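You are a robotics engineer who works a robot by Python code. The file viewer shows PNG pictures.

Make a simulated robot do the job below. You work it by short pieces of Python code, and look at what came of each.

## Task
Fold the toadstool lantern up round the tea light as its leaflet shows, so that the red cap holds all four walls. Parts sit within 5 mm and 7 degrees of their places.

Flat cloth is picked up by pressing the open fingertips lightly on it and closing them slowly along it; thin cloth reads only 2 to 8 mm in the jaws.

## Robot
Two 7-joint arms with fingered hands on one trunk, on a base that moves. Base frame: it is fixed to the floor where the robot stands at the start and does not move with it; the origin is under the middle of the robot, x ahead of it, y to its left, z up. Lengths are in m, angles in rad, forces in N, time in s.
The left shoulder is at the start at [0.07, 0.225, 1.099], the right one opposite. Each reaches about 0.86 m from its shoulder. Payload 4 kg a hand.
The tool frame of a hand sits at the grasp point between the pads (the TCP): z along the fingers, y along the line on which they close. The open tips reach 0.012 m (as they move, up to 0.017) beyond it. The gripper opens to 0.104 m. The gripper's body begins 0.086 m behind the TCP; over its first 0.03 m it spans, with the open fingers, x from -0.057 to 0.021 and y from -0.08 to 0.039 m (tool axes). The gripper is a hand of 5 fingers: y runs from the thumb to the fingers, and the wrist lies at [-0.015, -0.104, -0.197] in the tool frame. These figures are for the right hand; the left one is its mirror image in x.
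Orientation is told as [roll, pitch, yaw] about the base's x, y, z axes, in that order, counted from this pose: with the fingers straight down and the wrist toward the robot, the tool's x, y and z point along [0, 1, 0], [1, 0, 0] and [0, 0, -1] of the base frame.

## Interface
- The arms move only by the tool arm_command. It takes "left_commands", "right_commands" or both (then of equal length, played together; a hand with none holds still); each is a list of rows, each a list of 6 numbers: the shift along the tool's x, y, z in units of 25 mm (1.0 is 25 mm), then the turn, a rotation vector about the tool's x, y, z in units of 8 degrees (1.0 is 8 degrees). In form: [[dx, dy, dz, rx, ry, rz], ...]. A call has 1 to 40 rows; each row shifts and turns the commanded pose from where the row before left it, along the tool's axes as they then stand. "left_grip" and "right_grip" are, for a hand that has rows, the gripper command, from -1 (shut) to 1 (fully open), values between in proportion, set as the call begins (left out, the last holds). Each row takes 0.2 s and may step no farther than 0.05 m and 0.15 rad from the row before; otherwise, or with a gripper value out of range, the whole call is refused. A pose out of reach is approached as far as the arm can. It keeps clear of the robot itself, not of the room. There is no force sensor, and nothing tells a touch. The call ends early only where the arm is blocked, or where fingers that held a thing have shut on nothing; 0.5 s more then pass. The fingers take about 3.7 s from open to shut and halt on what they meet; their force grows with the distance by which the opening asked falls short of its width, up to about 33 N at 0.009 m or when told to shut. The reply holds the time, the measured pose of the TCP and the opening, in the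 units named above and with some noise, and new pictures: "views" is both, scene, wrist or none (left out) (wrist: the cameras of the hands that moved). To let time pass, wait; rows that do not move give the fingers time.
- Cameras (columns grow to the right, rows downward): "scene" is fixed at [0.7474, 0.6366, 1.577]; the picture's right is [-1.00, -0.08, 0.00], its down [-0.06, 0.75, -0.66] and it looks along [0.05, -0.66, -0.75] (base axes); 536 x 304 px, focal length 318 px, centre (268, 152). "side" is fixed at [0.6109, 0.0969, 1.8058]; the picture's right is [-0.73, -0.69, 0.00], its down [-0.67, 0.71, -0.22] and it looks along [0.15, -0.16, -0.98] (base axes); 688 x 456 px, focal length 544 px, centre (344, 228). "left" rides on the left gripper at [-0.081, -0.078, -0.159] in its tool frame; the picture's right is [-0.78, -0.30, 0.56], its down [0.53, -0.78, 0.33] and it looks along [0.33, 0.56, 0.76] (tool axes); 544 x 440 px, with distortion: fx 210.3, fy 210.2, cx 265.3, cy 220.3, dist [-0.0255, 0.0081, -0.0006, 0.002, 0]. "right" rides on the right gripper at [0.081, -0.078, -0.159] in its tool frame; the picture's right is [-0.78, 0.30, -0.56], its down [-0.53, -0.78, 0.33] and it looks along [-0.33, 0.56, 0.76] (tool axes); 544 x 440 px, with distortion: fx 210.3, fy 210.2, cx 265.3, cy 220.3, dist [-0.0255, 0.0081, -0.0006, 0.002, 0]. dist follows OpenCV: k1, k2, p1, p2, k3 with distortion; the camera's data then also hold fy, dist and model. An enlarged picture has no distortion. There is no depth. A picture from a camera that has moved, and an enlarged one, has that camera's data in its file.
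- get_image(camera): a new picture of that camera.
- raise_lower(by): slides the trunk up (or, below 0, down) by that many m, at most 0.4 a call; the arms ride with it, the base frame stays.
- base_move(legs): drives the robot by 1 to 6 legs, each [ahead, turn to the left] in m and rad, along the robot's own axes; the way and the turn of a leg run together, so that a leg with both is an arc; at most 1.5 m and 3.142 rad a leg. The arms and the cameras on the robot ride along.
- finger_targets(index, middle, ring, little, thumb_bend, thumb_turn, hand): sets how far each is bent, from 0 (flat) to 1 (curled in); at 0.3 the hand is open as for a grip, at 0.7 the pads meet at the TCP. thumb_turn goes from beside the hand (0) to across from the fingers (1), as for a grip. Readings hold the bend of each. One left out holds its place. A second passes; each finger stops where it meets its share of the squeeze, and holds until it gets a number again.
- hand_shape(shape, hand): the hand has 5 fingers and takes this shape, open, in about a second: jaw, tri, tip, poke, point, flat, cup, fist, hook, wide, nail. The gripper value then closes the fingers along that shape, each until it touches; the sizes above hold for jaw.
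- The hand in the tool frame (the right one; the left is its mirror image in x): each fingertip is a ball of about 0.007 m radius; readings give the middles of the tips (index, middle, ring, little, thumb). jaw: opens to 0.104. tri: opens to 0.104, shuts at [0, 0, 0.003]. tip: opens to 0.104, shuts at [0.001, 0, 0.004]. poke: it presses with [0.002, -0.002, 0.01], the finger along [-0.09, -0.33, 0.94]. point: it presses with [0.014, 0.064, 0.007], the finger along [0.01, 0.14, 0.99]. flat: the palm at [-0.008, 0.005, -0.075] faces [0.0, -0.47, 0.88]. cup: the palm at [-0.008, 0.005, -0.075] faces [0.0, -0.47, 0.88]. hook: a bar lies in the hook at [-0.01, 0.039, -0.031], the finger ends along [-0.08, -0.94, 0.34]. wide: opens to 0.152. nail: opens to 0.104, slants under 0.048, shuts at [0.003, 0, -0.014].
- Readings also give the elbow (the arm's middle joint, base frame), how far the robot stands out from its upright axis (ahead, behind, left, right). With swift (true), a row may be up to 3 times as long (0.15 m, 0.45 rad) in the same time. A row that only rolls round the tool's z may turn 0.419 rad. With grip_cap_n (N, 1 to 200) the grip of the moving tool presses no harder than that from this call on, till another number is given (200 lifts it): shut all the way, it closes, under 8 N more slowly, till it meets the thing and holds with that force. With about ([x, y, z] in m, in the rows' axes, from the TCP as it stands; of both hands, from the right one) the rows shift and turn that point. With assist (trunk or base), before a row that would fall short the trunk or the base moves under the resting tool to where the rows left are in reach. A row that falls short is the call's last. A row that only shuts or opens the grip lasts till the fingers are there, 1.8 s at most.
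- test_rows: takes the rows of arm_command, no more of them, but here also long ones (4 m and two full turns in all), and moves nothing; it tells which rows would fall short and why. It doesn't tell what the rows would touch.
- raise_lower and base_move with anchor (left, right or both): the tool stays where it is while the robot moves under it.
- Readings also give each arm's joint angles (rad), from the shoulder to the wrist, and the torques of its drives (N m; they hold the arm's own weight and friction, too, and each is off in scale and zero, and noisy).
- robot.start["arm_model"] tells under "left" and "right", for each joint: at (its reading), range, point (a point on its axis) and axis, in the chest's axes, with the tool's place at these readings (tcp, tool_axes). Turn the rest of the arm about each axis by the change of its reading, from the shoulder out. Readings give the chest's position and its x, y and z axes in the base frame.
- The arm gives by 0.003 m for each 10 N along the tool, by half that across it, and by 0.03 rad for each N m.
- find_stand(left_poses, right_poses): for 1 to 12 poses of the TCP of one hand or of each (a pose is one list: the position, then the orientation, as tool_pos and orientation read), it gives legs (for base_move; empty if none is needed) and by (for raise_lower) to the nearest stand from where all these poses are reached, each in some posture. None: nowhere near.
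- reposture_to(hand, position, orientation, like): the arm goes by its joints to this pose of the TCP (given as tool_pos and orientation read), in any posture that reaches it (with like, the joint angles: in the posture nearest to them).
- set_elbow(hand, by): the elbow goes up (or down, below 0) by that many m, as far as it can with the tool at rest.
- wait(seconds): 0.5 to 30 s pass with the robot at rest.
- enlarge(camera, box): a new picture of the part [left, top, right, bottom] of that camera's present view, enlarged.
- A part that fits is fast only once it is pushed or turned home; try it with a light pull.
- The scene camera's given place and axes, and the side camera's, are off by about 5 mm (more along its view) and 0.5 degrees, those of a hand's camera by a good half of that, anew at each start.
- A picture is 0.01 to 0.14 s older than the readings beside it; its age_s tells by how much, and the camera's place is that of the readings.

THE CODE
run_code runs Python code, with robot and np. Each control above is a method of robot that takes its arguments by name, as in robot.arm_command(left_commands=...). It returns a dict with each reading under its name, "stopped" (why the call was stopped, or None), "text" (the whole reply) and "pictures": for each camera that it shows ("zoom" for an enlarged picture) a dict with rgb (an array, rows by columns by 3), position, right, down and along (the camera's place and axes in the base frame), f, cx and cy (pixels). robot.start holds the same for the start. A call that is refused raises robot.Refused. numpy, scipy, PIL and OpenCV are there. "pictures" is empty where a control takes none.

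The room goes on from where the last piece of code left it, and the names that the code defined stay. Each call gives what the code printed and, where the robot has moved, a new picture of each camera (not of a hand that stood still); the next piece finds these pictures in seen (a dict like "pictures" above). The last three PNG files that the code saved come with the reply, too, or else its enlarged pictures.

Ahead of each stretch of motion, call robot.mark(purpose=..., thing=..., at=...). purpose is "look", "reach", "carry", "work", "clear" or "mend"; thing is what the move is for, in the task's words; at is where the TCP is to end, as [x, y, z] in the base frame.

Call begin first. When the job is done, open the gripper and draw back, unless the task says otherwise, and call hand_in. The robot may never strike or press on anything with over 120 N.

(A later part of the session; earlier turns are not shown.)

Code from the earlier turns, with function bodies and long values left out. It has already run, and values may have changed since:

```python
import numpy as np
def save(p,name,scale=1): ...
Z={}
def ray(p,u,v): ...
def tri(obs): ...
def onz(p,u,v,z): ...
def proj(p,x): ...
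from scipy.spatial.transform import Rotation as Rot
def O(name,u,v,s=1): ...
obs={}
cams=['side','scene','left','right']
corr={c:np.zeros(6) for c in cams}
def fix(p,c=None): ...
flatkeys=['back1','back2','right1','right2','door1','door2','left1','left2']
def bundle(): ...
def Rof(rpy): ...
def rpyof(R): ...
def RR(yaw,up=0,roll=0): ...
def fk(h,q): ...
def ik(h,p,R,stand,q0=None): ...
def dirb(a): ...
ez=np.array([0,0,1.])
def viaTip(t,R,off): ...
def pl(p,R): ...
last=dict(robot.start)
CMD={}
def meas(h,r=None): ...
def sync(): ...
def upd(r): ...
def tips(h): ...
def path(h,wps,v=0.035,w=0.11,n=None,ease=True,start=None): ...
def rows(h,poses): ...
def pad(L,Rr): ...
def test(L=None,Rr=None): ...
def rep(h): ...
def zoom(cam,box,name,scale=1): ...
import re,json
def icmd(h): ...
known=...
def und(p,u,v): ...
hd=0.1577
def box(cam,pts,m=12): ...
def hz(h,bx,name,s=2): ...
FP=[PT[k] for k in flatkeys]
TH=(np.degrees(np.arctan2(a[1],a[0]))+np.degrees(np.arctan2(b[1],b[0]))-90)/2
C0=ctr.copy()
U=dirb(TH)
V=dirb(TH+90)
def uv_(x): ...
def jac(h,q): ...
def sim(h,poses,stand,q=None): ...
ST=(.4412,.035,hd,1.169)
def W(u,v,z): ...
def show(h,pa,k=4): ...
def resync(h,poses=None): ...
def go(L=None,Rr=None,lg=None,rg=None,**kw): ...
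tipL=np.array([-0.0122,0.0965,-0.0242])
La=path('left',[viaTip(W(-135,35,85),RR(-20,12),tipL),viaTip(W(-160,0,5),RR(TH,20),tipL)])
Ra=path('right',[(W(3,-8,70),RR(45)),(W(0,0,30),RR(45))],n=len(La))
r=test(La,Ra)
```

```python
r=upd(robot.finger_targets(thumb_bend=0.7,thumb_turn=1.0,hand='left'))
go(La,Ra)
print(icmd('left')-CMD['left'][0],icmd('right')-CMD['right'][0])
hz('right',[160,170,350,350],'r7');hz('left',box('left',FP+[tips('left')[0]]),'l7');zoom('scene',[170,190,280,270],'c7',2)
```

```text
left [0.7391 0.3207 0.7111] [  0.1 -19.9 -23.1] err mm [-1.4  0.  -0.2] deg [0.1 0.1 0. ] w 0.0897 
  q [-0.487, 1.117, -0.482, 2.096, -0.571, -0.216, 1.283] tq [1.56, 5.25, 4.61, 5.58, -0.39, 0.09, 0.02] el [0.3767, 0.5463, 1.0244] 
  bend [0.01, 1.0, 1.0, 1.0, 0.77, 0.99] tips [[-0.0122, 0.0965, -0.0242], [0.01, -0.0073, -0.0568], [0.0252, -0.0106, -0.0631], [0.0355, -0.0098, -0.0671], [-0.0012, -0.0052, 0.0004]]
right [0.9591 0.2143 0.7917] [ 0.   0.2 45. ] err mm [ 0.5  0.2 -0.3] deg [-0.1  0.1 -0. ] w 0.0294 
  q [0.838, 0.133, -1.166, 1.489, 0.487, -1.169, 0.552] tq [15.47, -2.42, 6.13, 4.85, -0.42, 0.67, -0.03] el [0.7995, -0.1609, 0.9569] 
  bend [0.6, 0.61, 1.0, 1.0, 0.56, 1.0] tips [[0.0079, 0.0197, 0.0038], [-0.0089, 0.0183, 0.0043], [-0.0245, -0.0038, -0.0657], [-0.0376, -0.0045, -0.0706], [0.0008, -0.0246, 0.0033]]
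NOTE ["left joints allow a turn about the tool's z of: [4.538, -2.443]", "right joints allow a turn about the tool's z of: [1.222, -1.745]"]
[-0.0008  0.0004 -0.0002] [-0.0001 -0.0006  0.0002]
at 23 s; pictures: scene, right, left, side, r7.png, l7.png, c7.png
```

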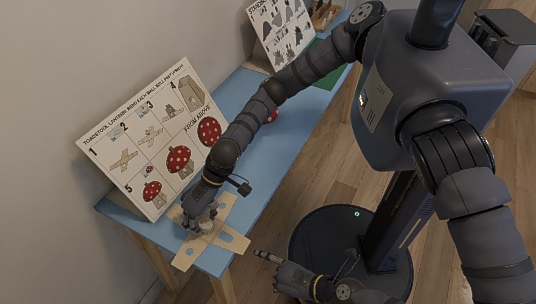

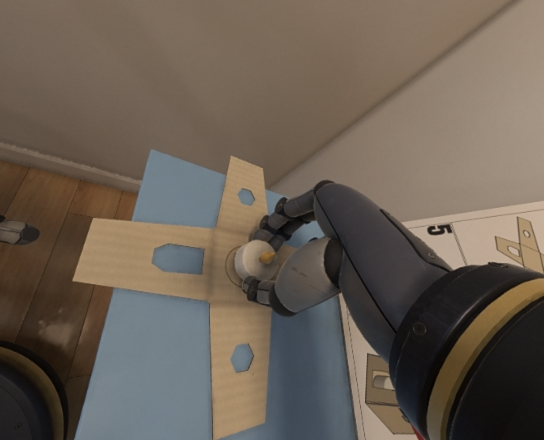

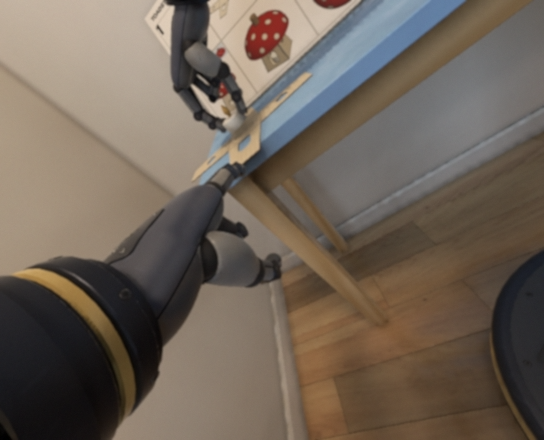

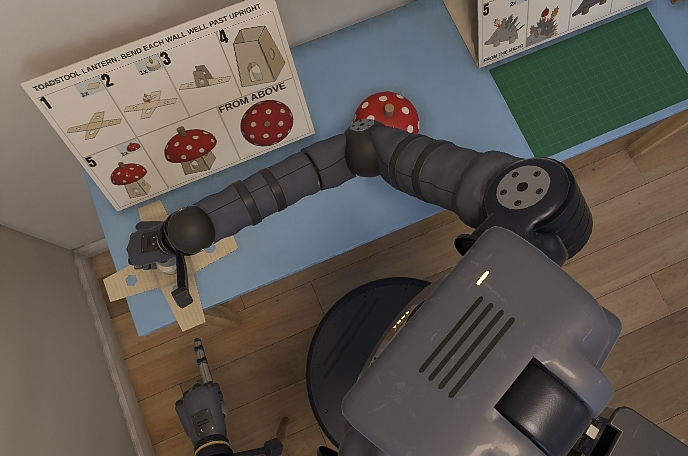

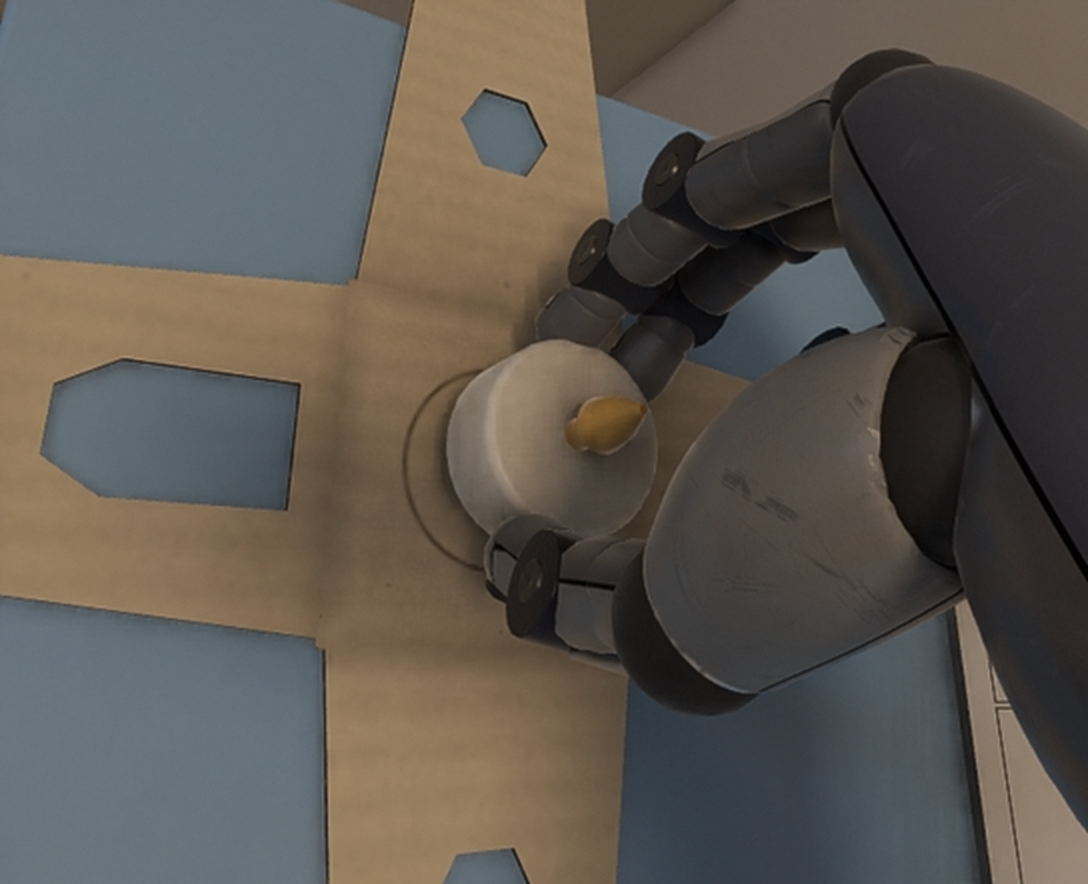

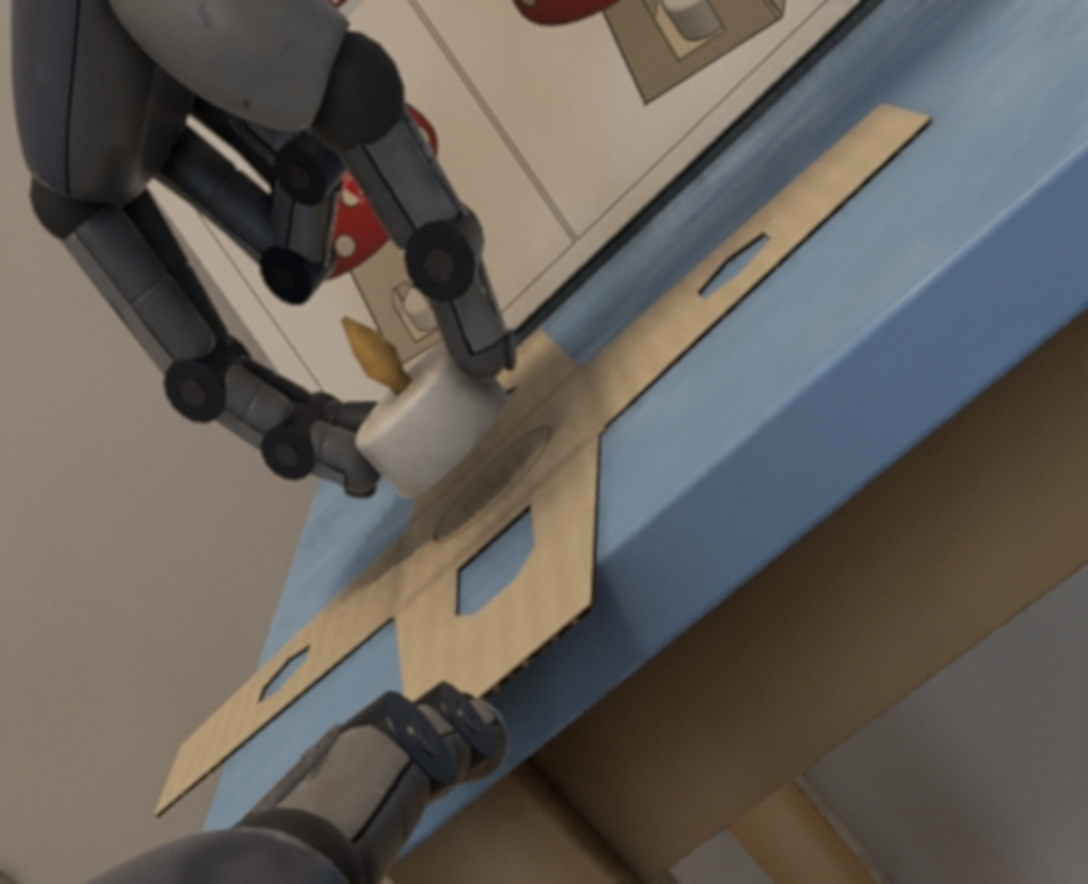

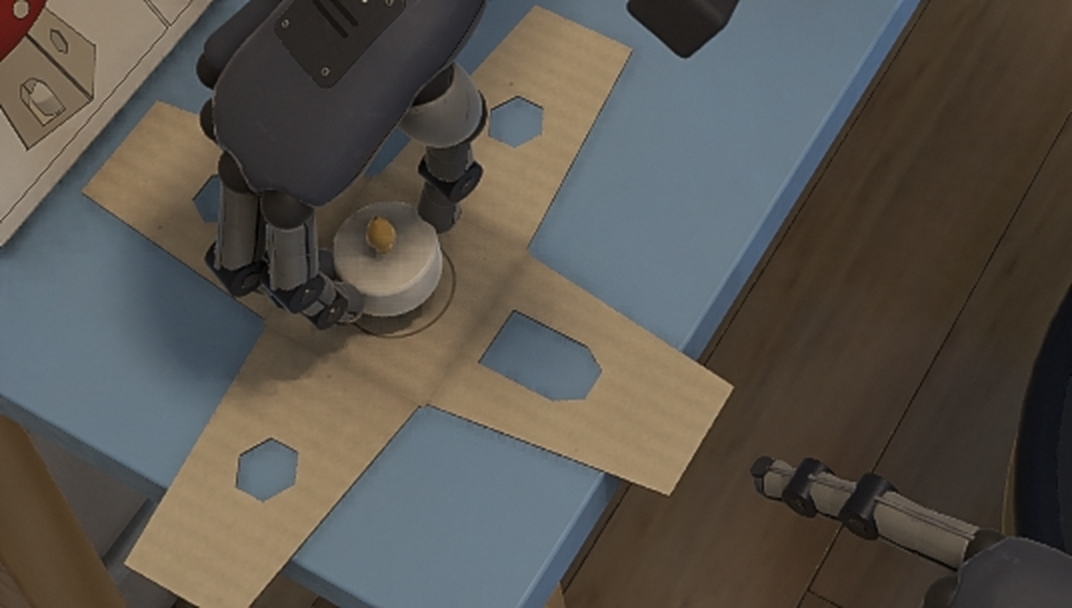

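```python
for k,uv in {'right1':(884,103),'right2':(931,118),'door1':(590,604),'left1':(156,813),'left2':(180,746),'back2':(540,330)}.items(): obs[k].append(O('l7',*uv,2))
obs['dA']=[O('r7',300,383,2),O('r5',538,318,2),O('c7',479,362,2),O('l7',457,571,2)]
obs['dB']=[O('r7',288,509,2),O('r5',527,384,2),O('c7',514,310,2),O('l7',530,506,2)]
obs['flame7']=[O('r7',645,405,2),O('l7',345,319,2),O('c7',377,219,2)]
obs['top7']=[O('r7',574,438,2),O('l7',403,390,2),O('c7',386,246,2)]
TL=CMD['left'][0]+CMD['left'][1]@tipL
known+=[O('c7',774,481,2)+(TL,.0015)]
PT=bundle()
for c in cams: print(c,corr[c])
for k in flatkeys+['dA','dB','flame7','top7']: print(k,uv_(PT[k]))
print(uv_(np.mean([PT[k] for k in flatkeys],0)))
print(proj(fix(Z['c7']),TL)*2,proj(fix(Z['l7']),TL)*2,uv_(TL))
def onplane(p,u,v,x0,n):
    o,d=ray(p,u,v);return o+d*((x0-o)@n)/(d@n)
q=fix(Z['c7'])
for uv in [(806,489),(866,506),(980,548)]: print(uv_(onplane(q,uv[0]/2,uv[1]/2,TL,V)))
```

```text
chi2 118.6676875633714 n 185 sd first pt [0.0007 0.0005 0.0008]
side [-0.0006  0.0011  0.0003 -0.0066  0.0018 -0.0009]
scene [-0.0055 -0.001   0.0052 -0.0008 -0.0001 -0.0014]
left [-0.0036 -0.     -0.0085 -0.0014 -0.0001 -0.0034]
right [ 0.0004  0.0009  0.0004  0.0045  0.0003 -0.0022]
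back1 [128.9  22.8   0.2]
back2 [128.6 -22.9   0. ]
right1 [  22.2 -130.1    0. ]
right2 [ -23.3 -130.    -0.1]
door1 [-130.3  -23.2   -0.1]
door2 [-130.5   22.8    0.1]
left1 [-23.5 129.3   0.2]
left2 [ 22.1 130.    0.2]
dA [-43.9  11.2  -0.2]
dB [-43.7 -12.4  -0.2]
flame7 [-1.1  0.7 52.1]
top7 [-1.7 -0.3 31.2]
[-0.7 -0.2  0.1]
[773.06   472.2199] [476.0401 732.2157] [-160.   -0.    5.]
[-173.1   -0.     5. ]
[-196.6   -0.    16.1]
[-239.2   -0.    28.5]
at 23 s; pictures: none, as the robot has not moved
```

```python
C0=np.mean([PT[k] for k in flatkeys],0)
go(Rr=path('right',[(W(0.7,0,15.2),RR(45))],v=0.007))
robot.mark(purpose='clear',thing='tea light',at=list(W(0,-8,58)))
go(Rr=[CMD['right']],rg=0.048)
t=np.array(last['right_fingertips']);hold_off=(t[0]+t[1])/2;Rh=RR(50,-3)
Ra=path('right',[(W(0.5,-1,40),RR(45)),(W(-2,-18,60),RR(46)),viaTip(W(0,-50,52),Rh,hold_off),viaTip(W(0,-58,30),Rh,hold_off),viaTip(W(0,-58,11),Rh,hold_off)],v=0.022)
go(Rr=Ra[:4])
robot.mark(purpose='reach',thing='lantern',at=list(Ra[-1][0]))
La=path('left',[viaTip(W(-145,-1,-15),RR(TH,24),tipL),viaTip(W(-119,-1,-16),RR(TH,24),tipL)],n=len(Ra)-4)
r=test(La,Ra[4:])
if 'every row is in reach' in r['text']:
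    go(La,Ra[4:])
    hz('left',box('left',FP+[tips('left')[0]]),'l8');zoom('scene',[170,190,280,270],'c8',2)
```

```text
right [0.9588 0.2135 0.7784] [ 0.   0.1 45. ] err mm [ 0.3 -0.5  1.1] deg [-0.  0. -0.] w 0.0294 
  q [0.819, 0.133, -1.173, 1.466, 0.471, -1.136, 0.548] tq [13.72, -2.9, 5.31, 3.87, -0.33, 0.55, -0.08] el [0.7946, -0.1611, 0.9487] 
  bend [0.6, 0.61, 1.0, 1.0, 0.56, 1.0] tips [[0.0079, 0.0197, 0.0038], [-0.0089, 0.0183, 0.0043], [-0.0245, -0.0038, -0.0657], [-0.0376, -0.0045, -0.0706], [0.0008, -0.0246, 0.0033]]
NOTE ["right joints allow a turn about the tool's z of: [1.047, -1.571]"]
right [0.9589 0.2149 0.7756] [ 0.   0.2 45. ] err mm [ 0.4  0.9 -1.7] deg [-0.1  0.1 -0. ] w 0.0475 
  q [0.817, 0.131, -1.175, 1.463, 0.469, -1.133, 0.548] tq [14.93, -3.2, 5.98, 4.72, -0.41, 0.66, -0.03] el [0.7933, -0.1636, 0.9481] 
  bend [0.51, 0.52, 0.96, 0.97, 0.52, 1.0] tips [[0.009, 0.0307, 0.0032], [-0.0088, 0.0316, 0.0043], [-0.0252, -0.0057, -0.0568], [-0.0369, -0.0075, -0.0625], [-0.0001, -0.0331, 0.002]]
NOTE ["right joints allow a turn about the tool's z of: [1.047, -1.571]"]
right [0.9387 0.1855 0.8237] [-0.4  0.9 47.2] err mm [-2.4  0.3  1.8] deg [-0.3 -0.2  0.2] w 0.0475 
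  q [0.853, 0.229, -1.155, 1.677, 0.55, -1.265, 0.555] tq [15.39, -2.43, 6.5, 3.83, -0.35, 0.55, -0.08] el [0.8032, -0.196, 0.9617] 
  bend [0.51, 0.51, 0.95, 0.96, 0.52, 1.0] tips [[0.009, 0.0307, 0.0032], [-0.0088, 0.0316, 0.0043], [-0.0248, -0.0075, -0.0567], [-0.035, -0.0082, -0.0624], [-0.0001, -0.0331, 0.002]]
NOTE ["right joints allow a turn about the tool's z of: [1.396, -2.094]"]
every row is in reach
left fingertips at the last pose, as now bent (base frame): [[0.847, 0.261, 0.746], [0.757, 0.323, 0.734], [0.758, 0.339, 0.738], [0.761, 0.35, 0.742], [0.775, 0.303, 0.681]]
right fingertips at the last pose, as now bent (base frame): [[0.928, 0.166, 0.773], [0.942, 0.154, 0.773], [0.932, 0.118, 0.835], [0.939, 0.109, 0.841], [0.894, 0.112, 0.777]]
left [0.78   0.303  0.6837] [ -0.1 -23.7 -23.1] err mm [-0.8  0.8 -1. ] deg [0.1 0.3 0.1] w 0.0903 
  q [-0.316, 0.956, -0.579, 1.943, -0.597, -0.152, 1.232] tq [2.05, 5.64, 4.78, 6.31, -0.26, 0.1, -0.04] el [0.3933, 0.5198, 0.9732] 
  bend [0.01, 1.0, 1.0, 1.0, 0.77, 0.99] tips [[-0.0122, 0.0965, -0.0242], [0.01, -0.0073, -0.0568], [0.0252, -0.0106, -0.0631], [0.0355, -0.0098, -0.0671], [-0.0011, -0.0058, 0.001]]
right [0.912  0.1364 0.7793] [-0.1  2.9 49.9] err mm [-3.2 -0.8  0.9] deg [-0.  -0.1 -0.1] w 0.0475 
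  q [0.749, 0.37, -1.173, 1.778, 0.552, -1.204, 0.504] tq [13.6, -1.11, 6.29, 4.58, -0.4, 0.63, 0.0] el [0.781, -0.2444, 0.9417] 
  bend [0.51, 0.51, 0.95, 0.96, 0.52, 1.0] tips [[0.009, 0.0307, 0.0032], [-0.0088, 0.0316, 0.0043], [-0.0248, -0.0075, -0.0567], [-0.035, -0.0082, -0.0624], [-0.0001, -0.0331, 0.002]]
NOTE ["left joints allow a turn about the tool's z of: [4.538, -2.094]", "right joints allow a turn about the tool's z of: [1.396, -3.142]"]
at 28 s; pictures: scene, right, left, side, l8.png, c8.png
```

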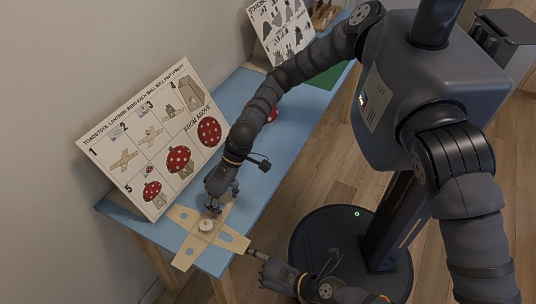

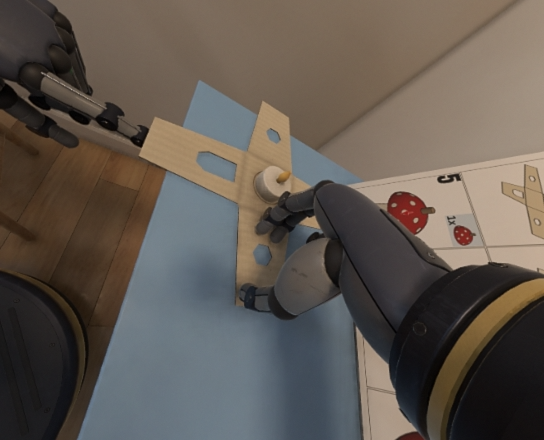

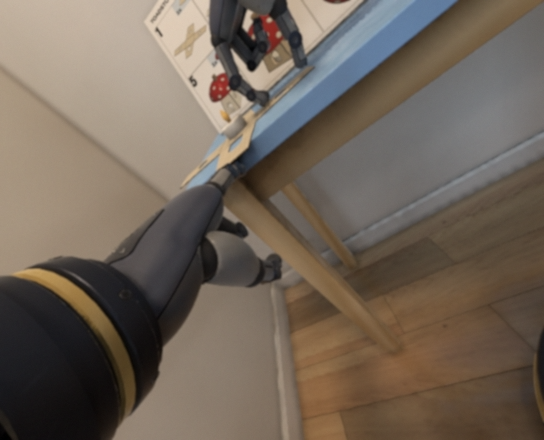

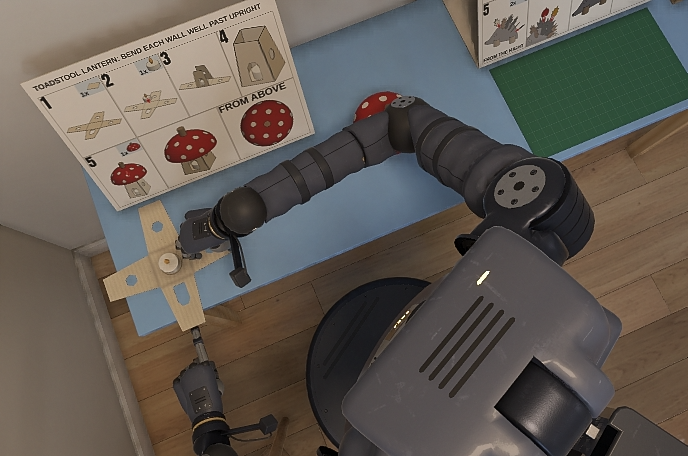

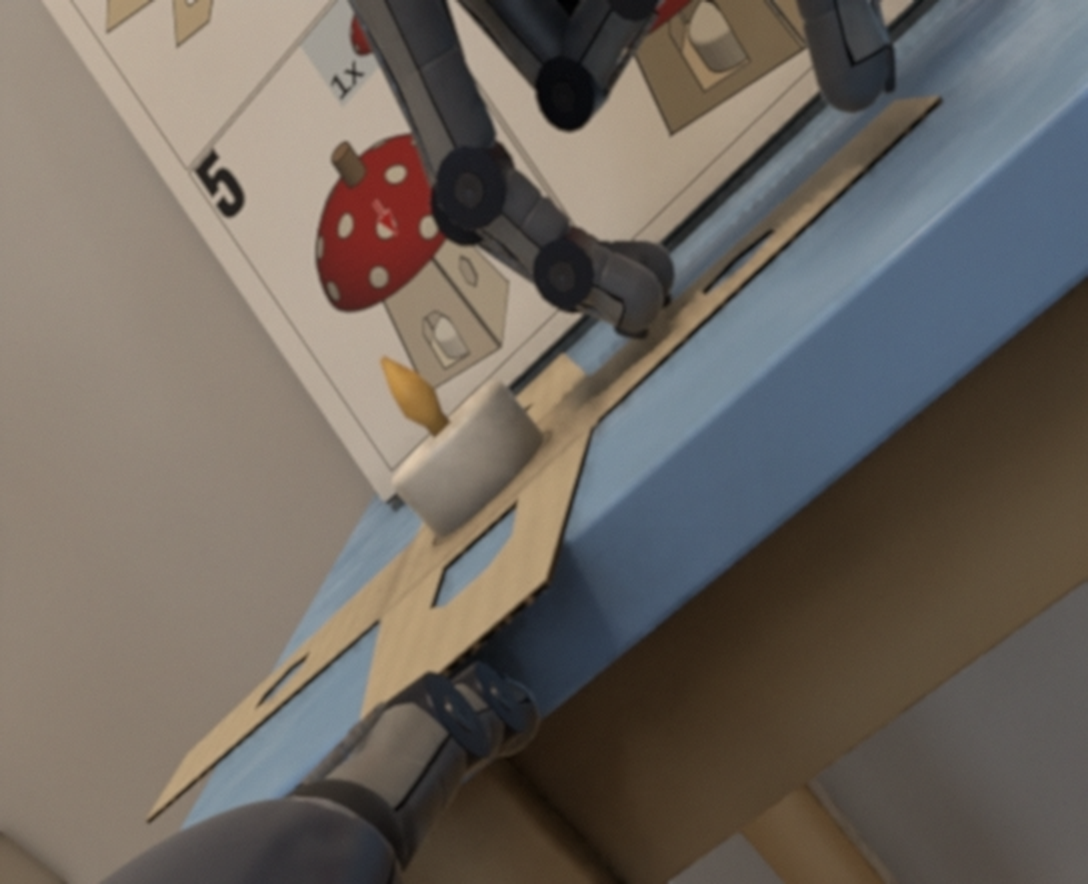

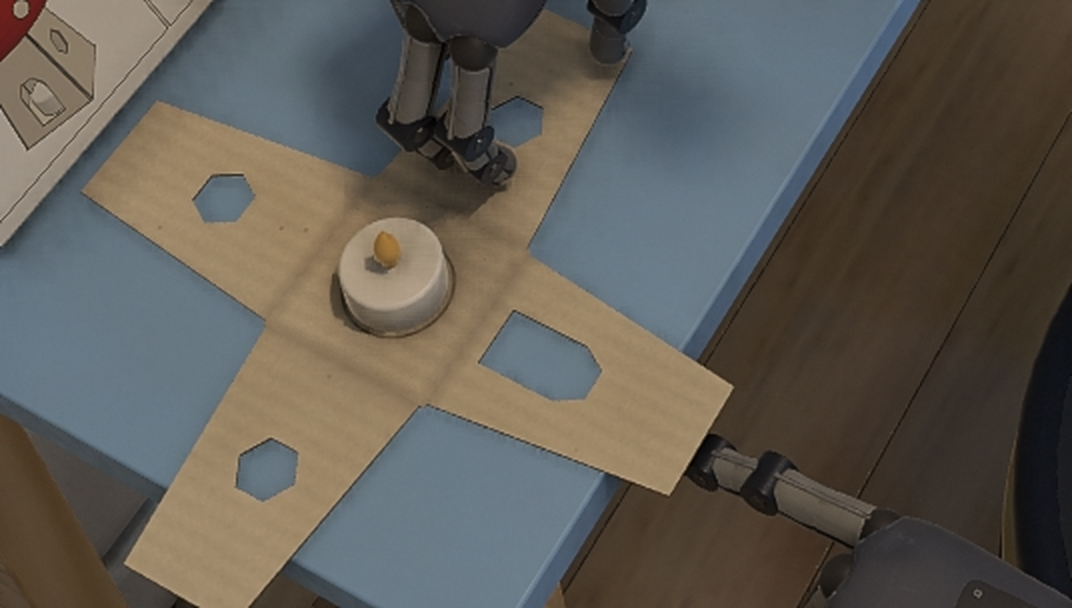

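```python
def arcpt(c,a,th,r,lat=0,off=8.5):
    t=np.radians(th)
    return c+(dirb(a)*(35+r*np.cos(t)+off*np.sin(t))+ez*(r*np.sin(t)-off*np.cos(t))+dirb(a+90)*lat)/1000
robot.mark(purpose='work',thing='door wall of the lantern',at=list(viaTip(arcpt(C0,TH+180,122,76),RR(TH,20),tipL)[0]))
La=path('left',[viaTip(arcpt(C0,TH+180,t,84,1),RR(TH,24),tipL) for t in (0,6,12)],v=0.009)
go(La)
hz('left',box('left',FP+[tips('left')[0]]),'l9');zoom('scene',[170,190,280,270],'c9',2)
```

```text
left [0.7802 0.3037 0.7095] [  0.1 -23.8 -23.1] err mm [-0.7  1.6 -0.4] deg [0.2 0.1 0.1] w 0.0895 
  q [-0.314, 1.028, -0.59, 2.028, -0.55, -0.208, 1.237] tq [2.35, 4.9, 4.83, 5.5, -0.39, 0.18, -0.04] el [0.3954, 0.536, 0.9936] 
  bend [0.01, 1.0, 1.0, 1.0, 0.8, 0.99] tips [[-0.0115, 0.0954, -0.0235], [0.01, -0.0073, -0.0568], [0.0252, -0.0106, -0.0631], [0.0355, -0.0098, -0.0671], [-0.0006, -0.0052, 0.0008]]
NOTE ["left joints allow a turn about the tool's z of: [4.538, -2.269]"]
at 29 s; pictures: scene, left, side, l9.png, c9.png
```

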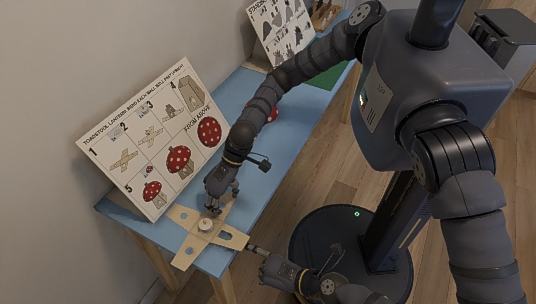

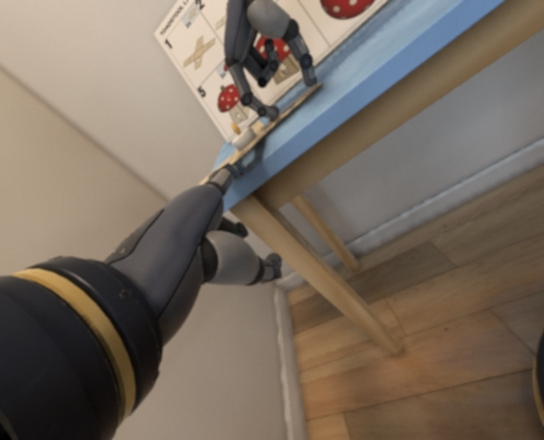

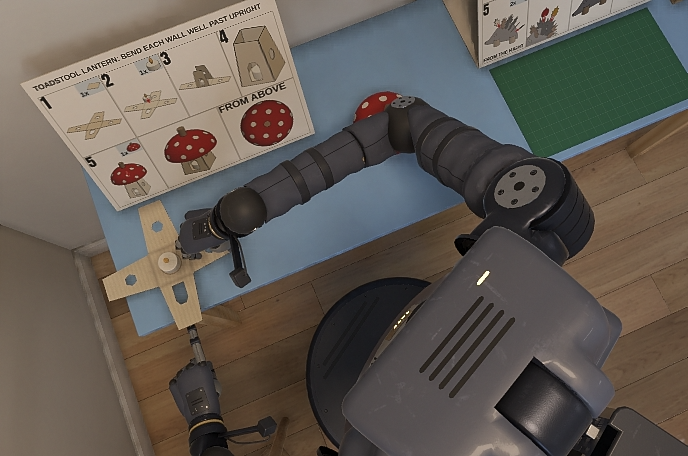

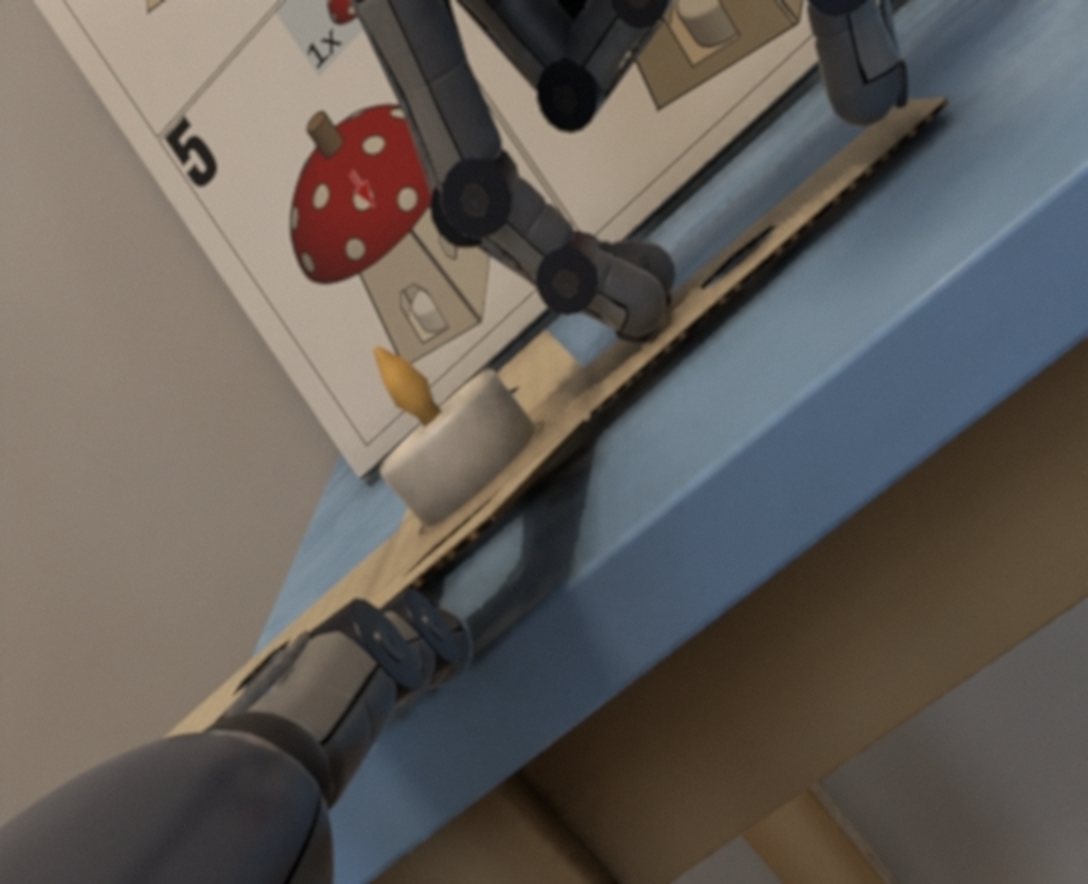

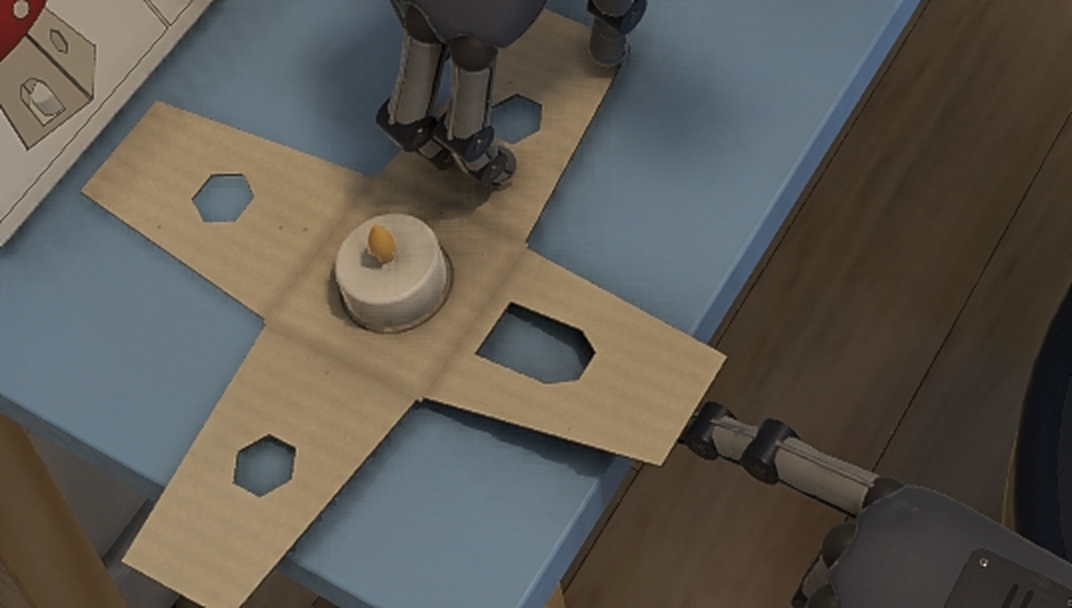

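```python
def dz(n0,uv0,n1,uv1,s=2):
    X=onz(fix(Z[n0]),uv0[0]/s,uv0[1]/s,C0[2]);q=fix(Z[n1]);a=proj(q,X);b=proj(q,X+0.01*ez)
    return round(10*(np.array(uv1)/s-a)@(b-a)/((b-a)@(b-a)),1)
print([dz('c8',a,'c9',b) for a,b in [((734,386),(726,356)),((669,495),(661,465)),((424,406),(421,400)),((529,250),(527,245)),((125,563),(122,560)),((264,321),(263,321)),((81,192),(80,192))]])
robot.mark(purpose='work',thing='door wall of the lantern',at=list(viaTip(arcpt(C0,TH+180,122,76),RR(TH,20),tipL)[0]))
go(Rr=path('right',[viaTip(W(0,-58,6.0),Rh,hold_off)],n=3))
La=path('left',[viaTip(arcpt(C0,TH+180,t,84-(t-12)*0.05,1),RR(TH,24),tipL) for t in (24,36,48,60)],v=0.012)
go(La)
hz('left',box('left',FP+[tips('left')[0]]),'l10');zoom('scene',[170,180,280,260],'c10',2);hz('right',[130,90,340,260],'r10')
```

```text
[np.float64(23.9), np.float64(25.1), np.float64(5.0), np.float64(3.9), np.float64(3.0), np.float64(0.2), np.float64(0.3)]
right [0.9137 0.1372 0.7733] [-0.1  2.8 49.9] err mm [-1.5  0.  -0.1] deg [ 0.1 -0.2 -0.1] w 0.0482 
  q [0.745, 0.367, -1.175, 1.765, 0.55, -1.19, 0.499] tq [12.26, 0.72, 5.64, 4.02, -0.44, 0.3, -0.02] el [0.7781, -0.2424, 0.9447] 
  bend [0.52, 0.52, 0.95, 0.96, 0.52, 1.0] tips [[0.0082, 0.0312, 0.0036], [-0.0088, 0.0316, 0.0043], [-0.0248, -0.0075, -0.0567], [-0.035, -0.0082, -0.0624], [-0.0001, -0.0331, 0.002]]
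NOTE ["right joints allow a turn about the tool's z of: [1.396, -3.142]"]
left [0.8121 0.2899 0.7664] [  0.1 -23.8 -23.1] err mm [-1.7  1.8 -0.7] deg [0.2 0.1 0.1] w 0.0985 
  q [-0.019, 1.15, -0.808, 2.161, -0.311, -0.374, 1.175] tq [3.96, 5.43, 5.55, 5.47, -0.53, 0.24, 0.03] el [0.4399, 0.5629, 1.0232] 
  bend [0.0, 1.0, 1.0, 1.0, 0.79, 0.99] tips [[-0.0139, 0.1023, -0.0332], [0.01, -0.0073, -0.0568], [0.0252, -0.0106, -0.0631], [0.0355, -0.0098, -0.0671], [0.0001, -0.0053, 0.002]]
NOTE ["left joints allow a turn about the tool's z of: [4.887, -2.443]"]
at 32 s; pictures: scene, right, left, side, l10.png, c10.png, r10.png
```

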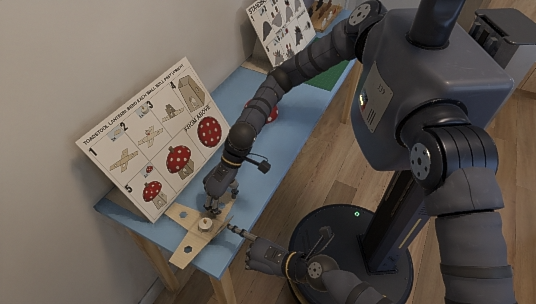

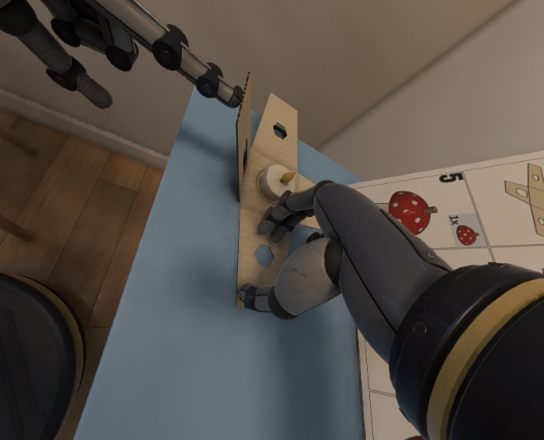

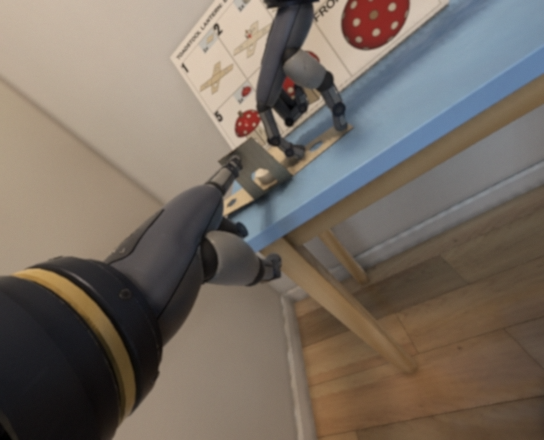

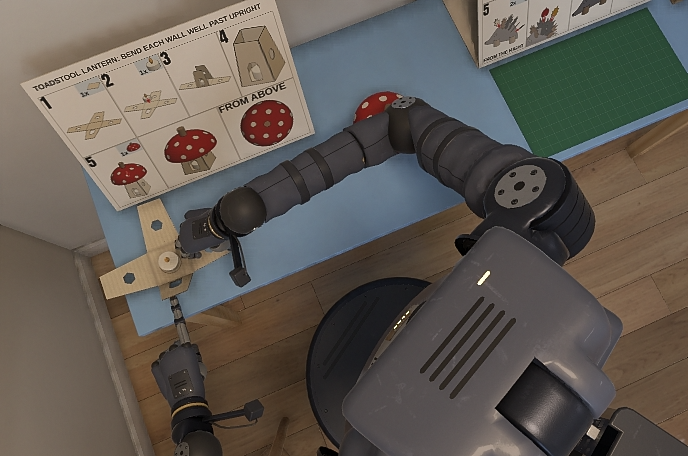

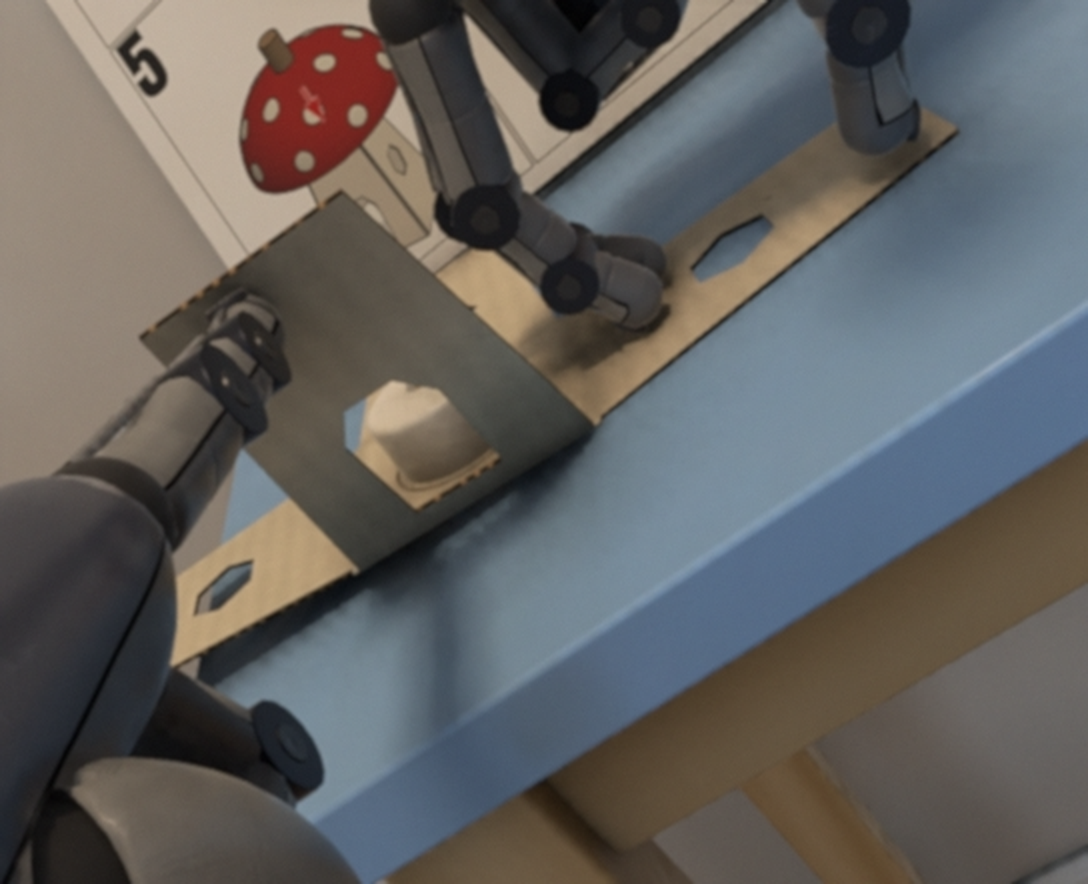

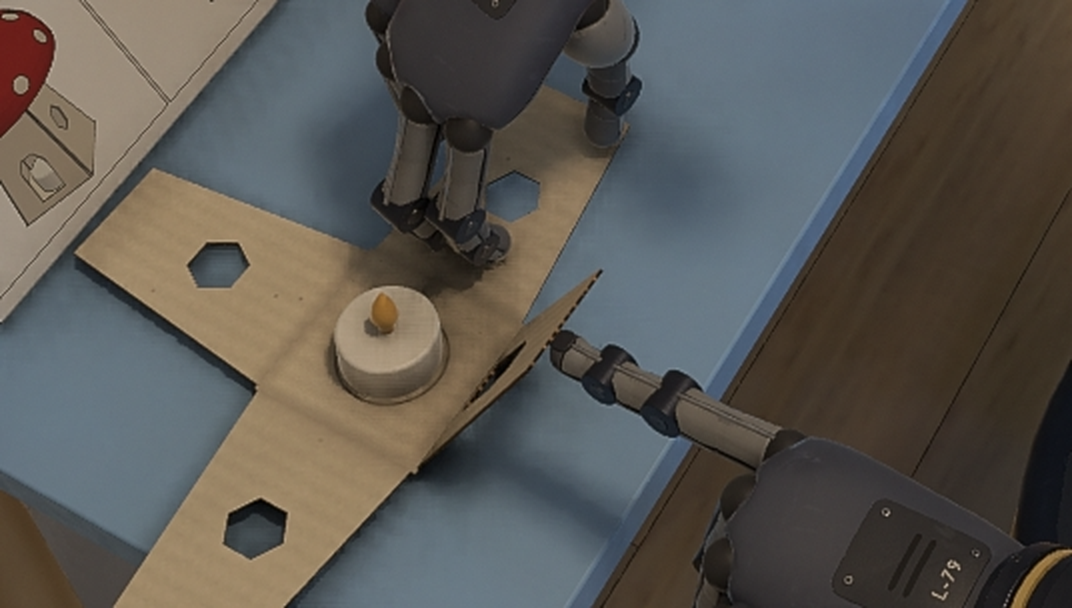

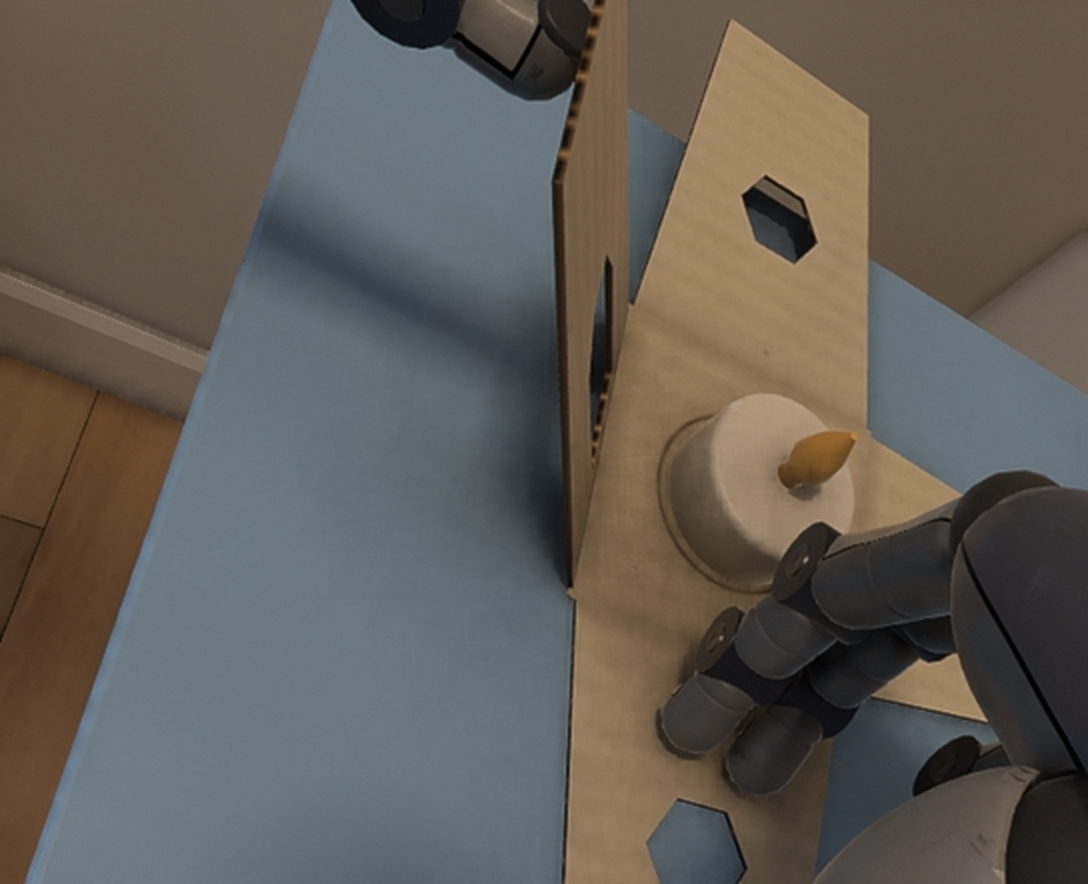

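```python
tipL=np.array(last['left_fingertips'][0])
def polar(x,c,a,off=8.5):
    d=(np.array(x)-c)*1000;X=d@dirb(a)-35;Zz=d[2];r=np.sqrt(X*X+Zz*Zz-off*off)
    return np.degrees(np.arctan2(Zz,X)+np.arctan2(off,r)),r,d@dirb(a+90)
th,r0,lat=polar(CMD['left'][0]+CMD['left'][1]@tipL,C0,TH+180);print(th,r0,lat)
La=path('left',[viaTip(arcpt(C0,TH+180,t,rr,1),RR(TH,up),tipL) for t,rr,up in ((72,r0-6,23),(84,r0-10,21),(96,r0-12,19),(108,r0-14,17),(120,r0-15,15))],v=0.012)
r=test(La)
go(La)
print(polar(CMD['left'][0]+CMD['left'][1]@np.array(last['left_fingertips'][0]),C0,TH+180))
hz('left',box('left',FP+[tips('left')[0]]),'l11');zoom('scene',[160,180,270,275],'c11',2);hz('right',[180,90,390,260],'r11')
```

```text
64.28087481601689 89.55980451052265 2.6999999999999833
every row is in reach
left fingertips at the last pose, as now bent (base frame): [[0.952, 0.216, 0.829], [0.859, 0.281, 0.825], [0.861, 0.297, 0.83], [0.864, 0.307, 0.834], [0.871, 0.266, 0.768]]
left [0.8735 0.2651 0.7722] [ -0.1 -15.2 -23. ] err mm [-1.8  1.5 -0.1] deg [-0.2 -0.1  0.1] w 0.0943 
  q [0.489, 1.025, -1.129, 2.077, 0.237, -0.607, 0.822] tq [6.98, 4.11, 5.97, 4.47, -0.57, 0.37, 0.02] el [0.5281, 0.5512, 1.0099] 
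  bend [0.0, 1.0, 1.0, 1.0, 0.76, 0.99] tips [[-0.0114, 0.0991, -0.0278], [0.01, -0.0073, -0.0568], [0.0252, -0.0106, -0.0631], [0.0355, -0.0098, -0.0671], [-0.0008, -0.0049, 0.001]]
NOTE ["left joints allow a turn about the tool's z of: [0.524, -2.094]"]
(np.float64(121.30320735056542), np.float64(68.30303557682936), np.float64(-1.5000000000000067))
at 35 s; pictures: scene, left, side, l11.png, c11.png, r11.png
```

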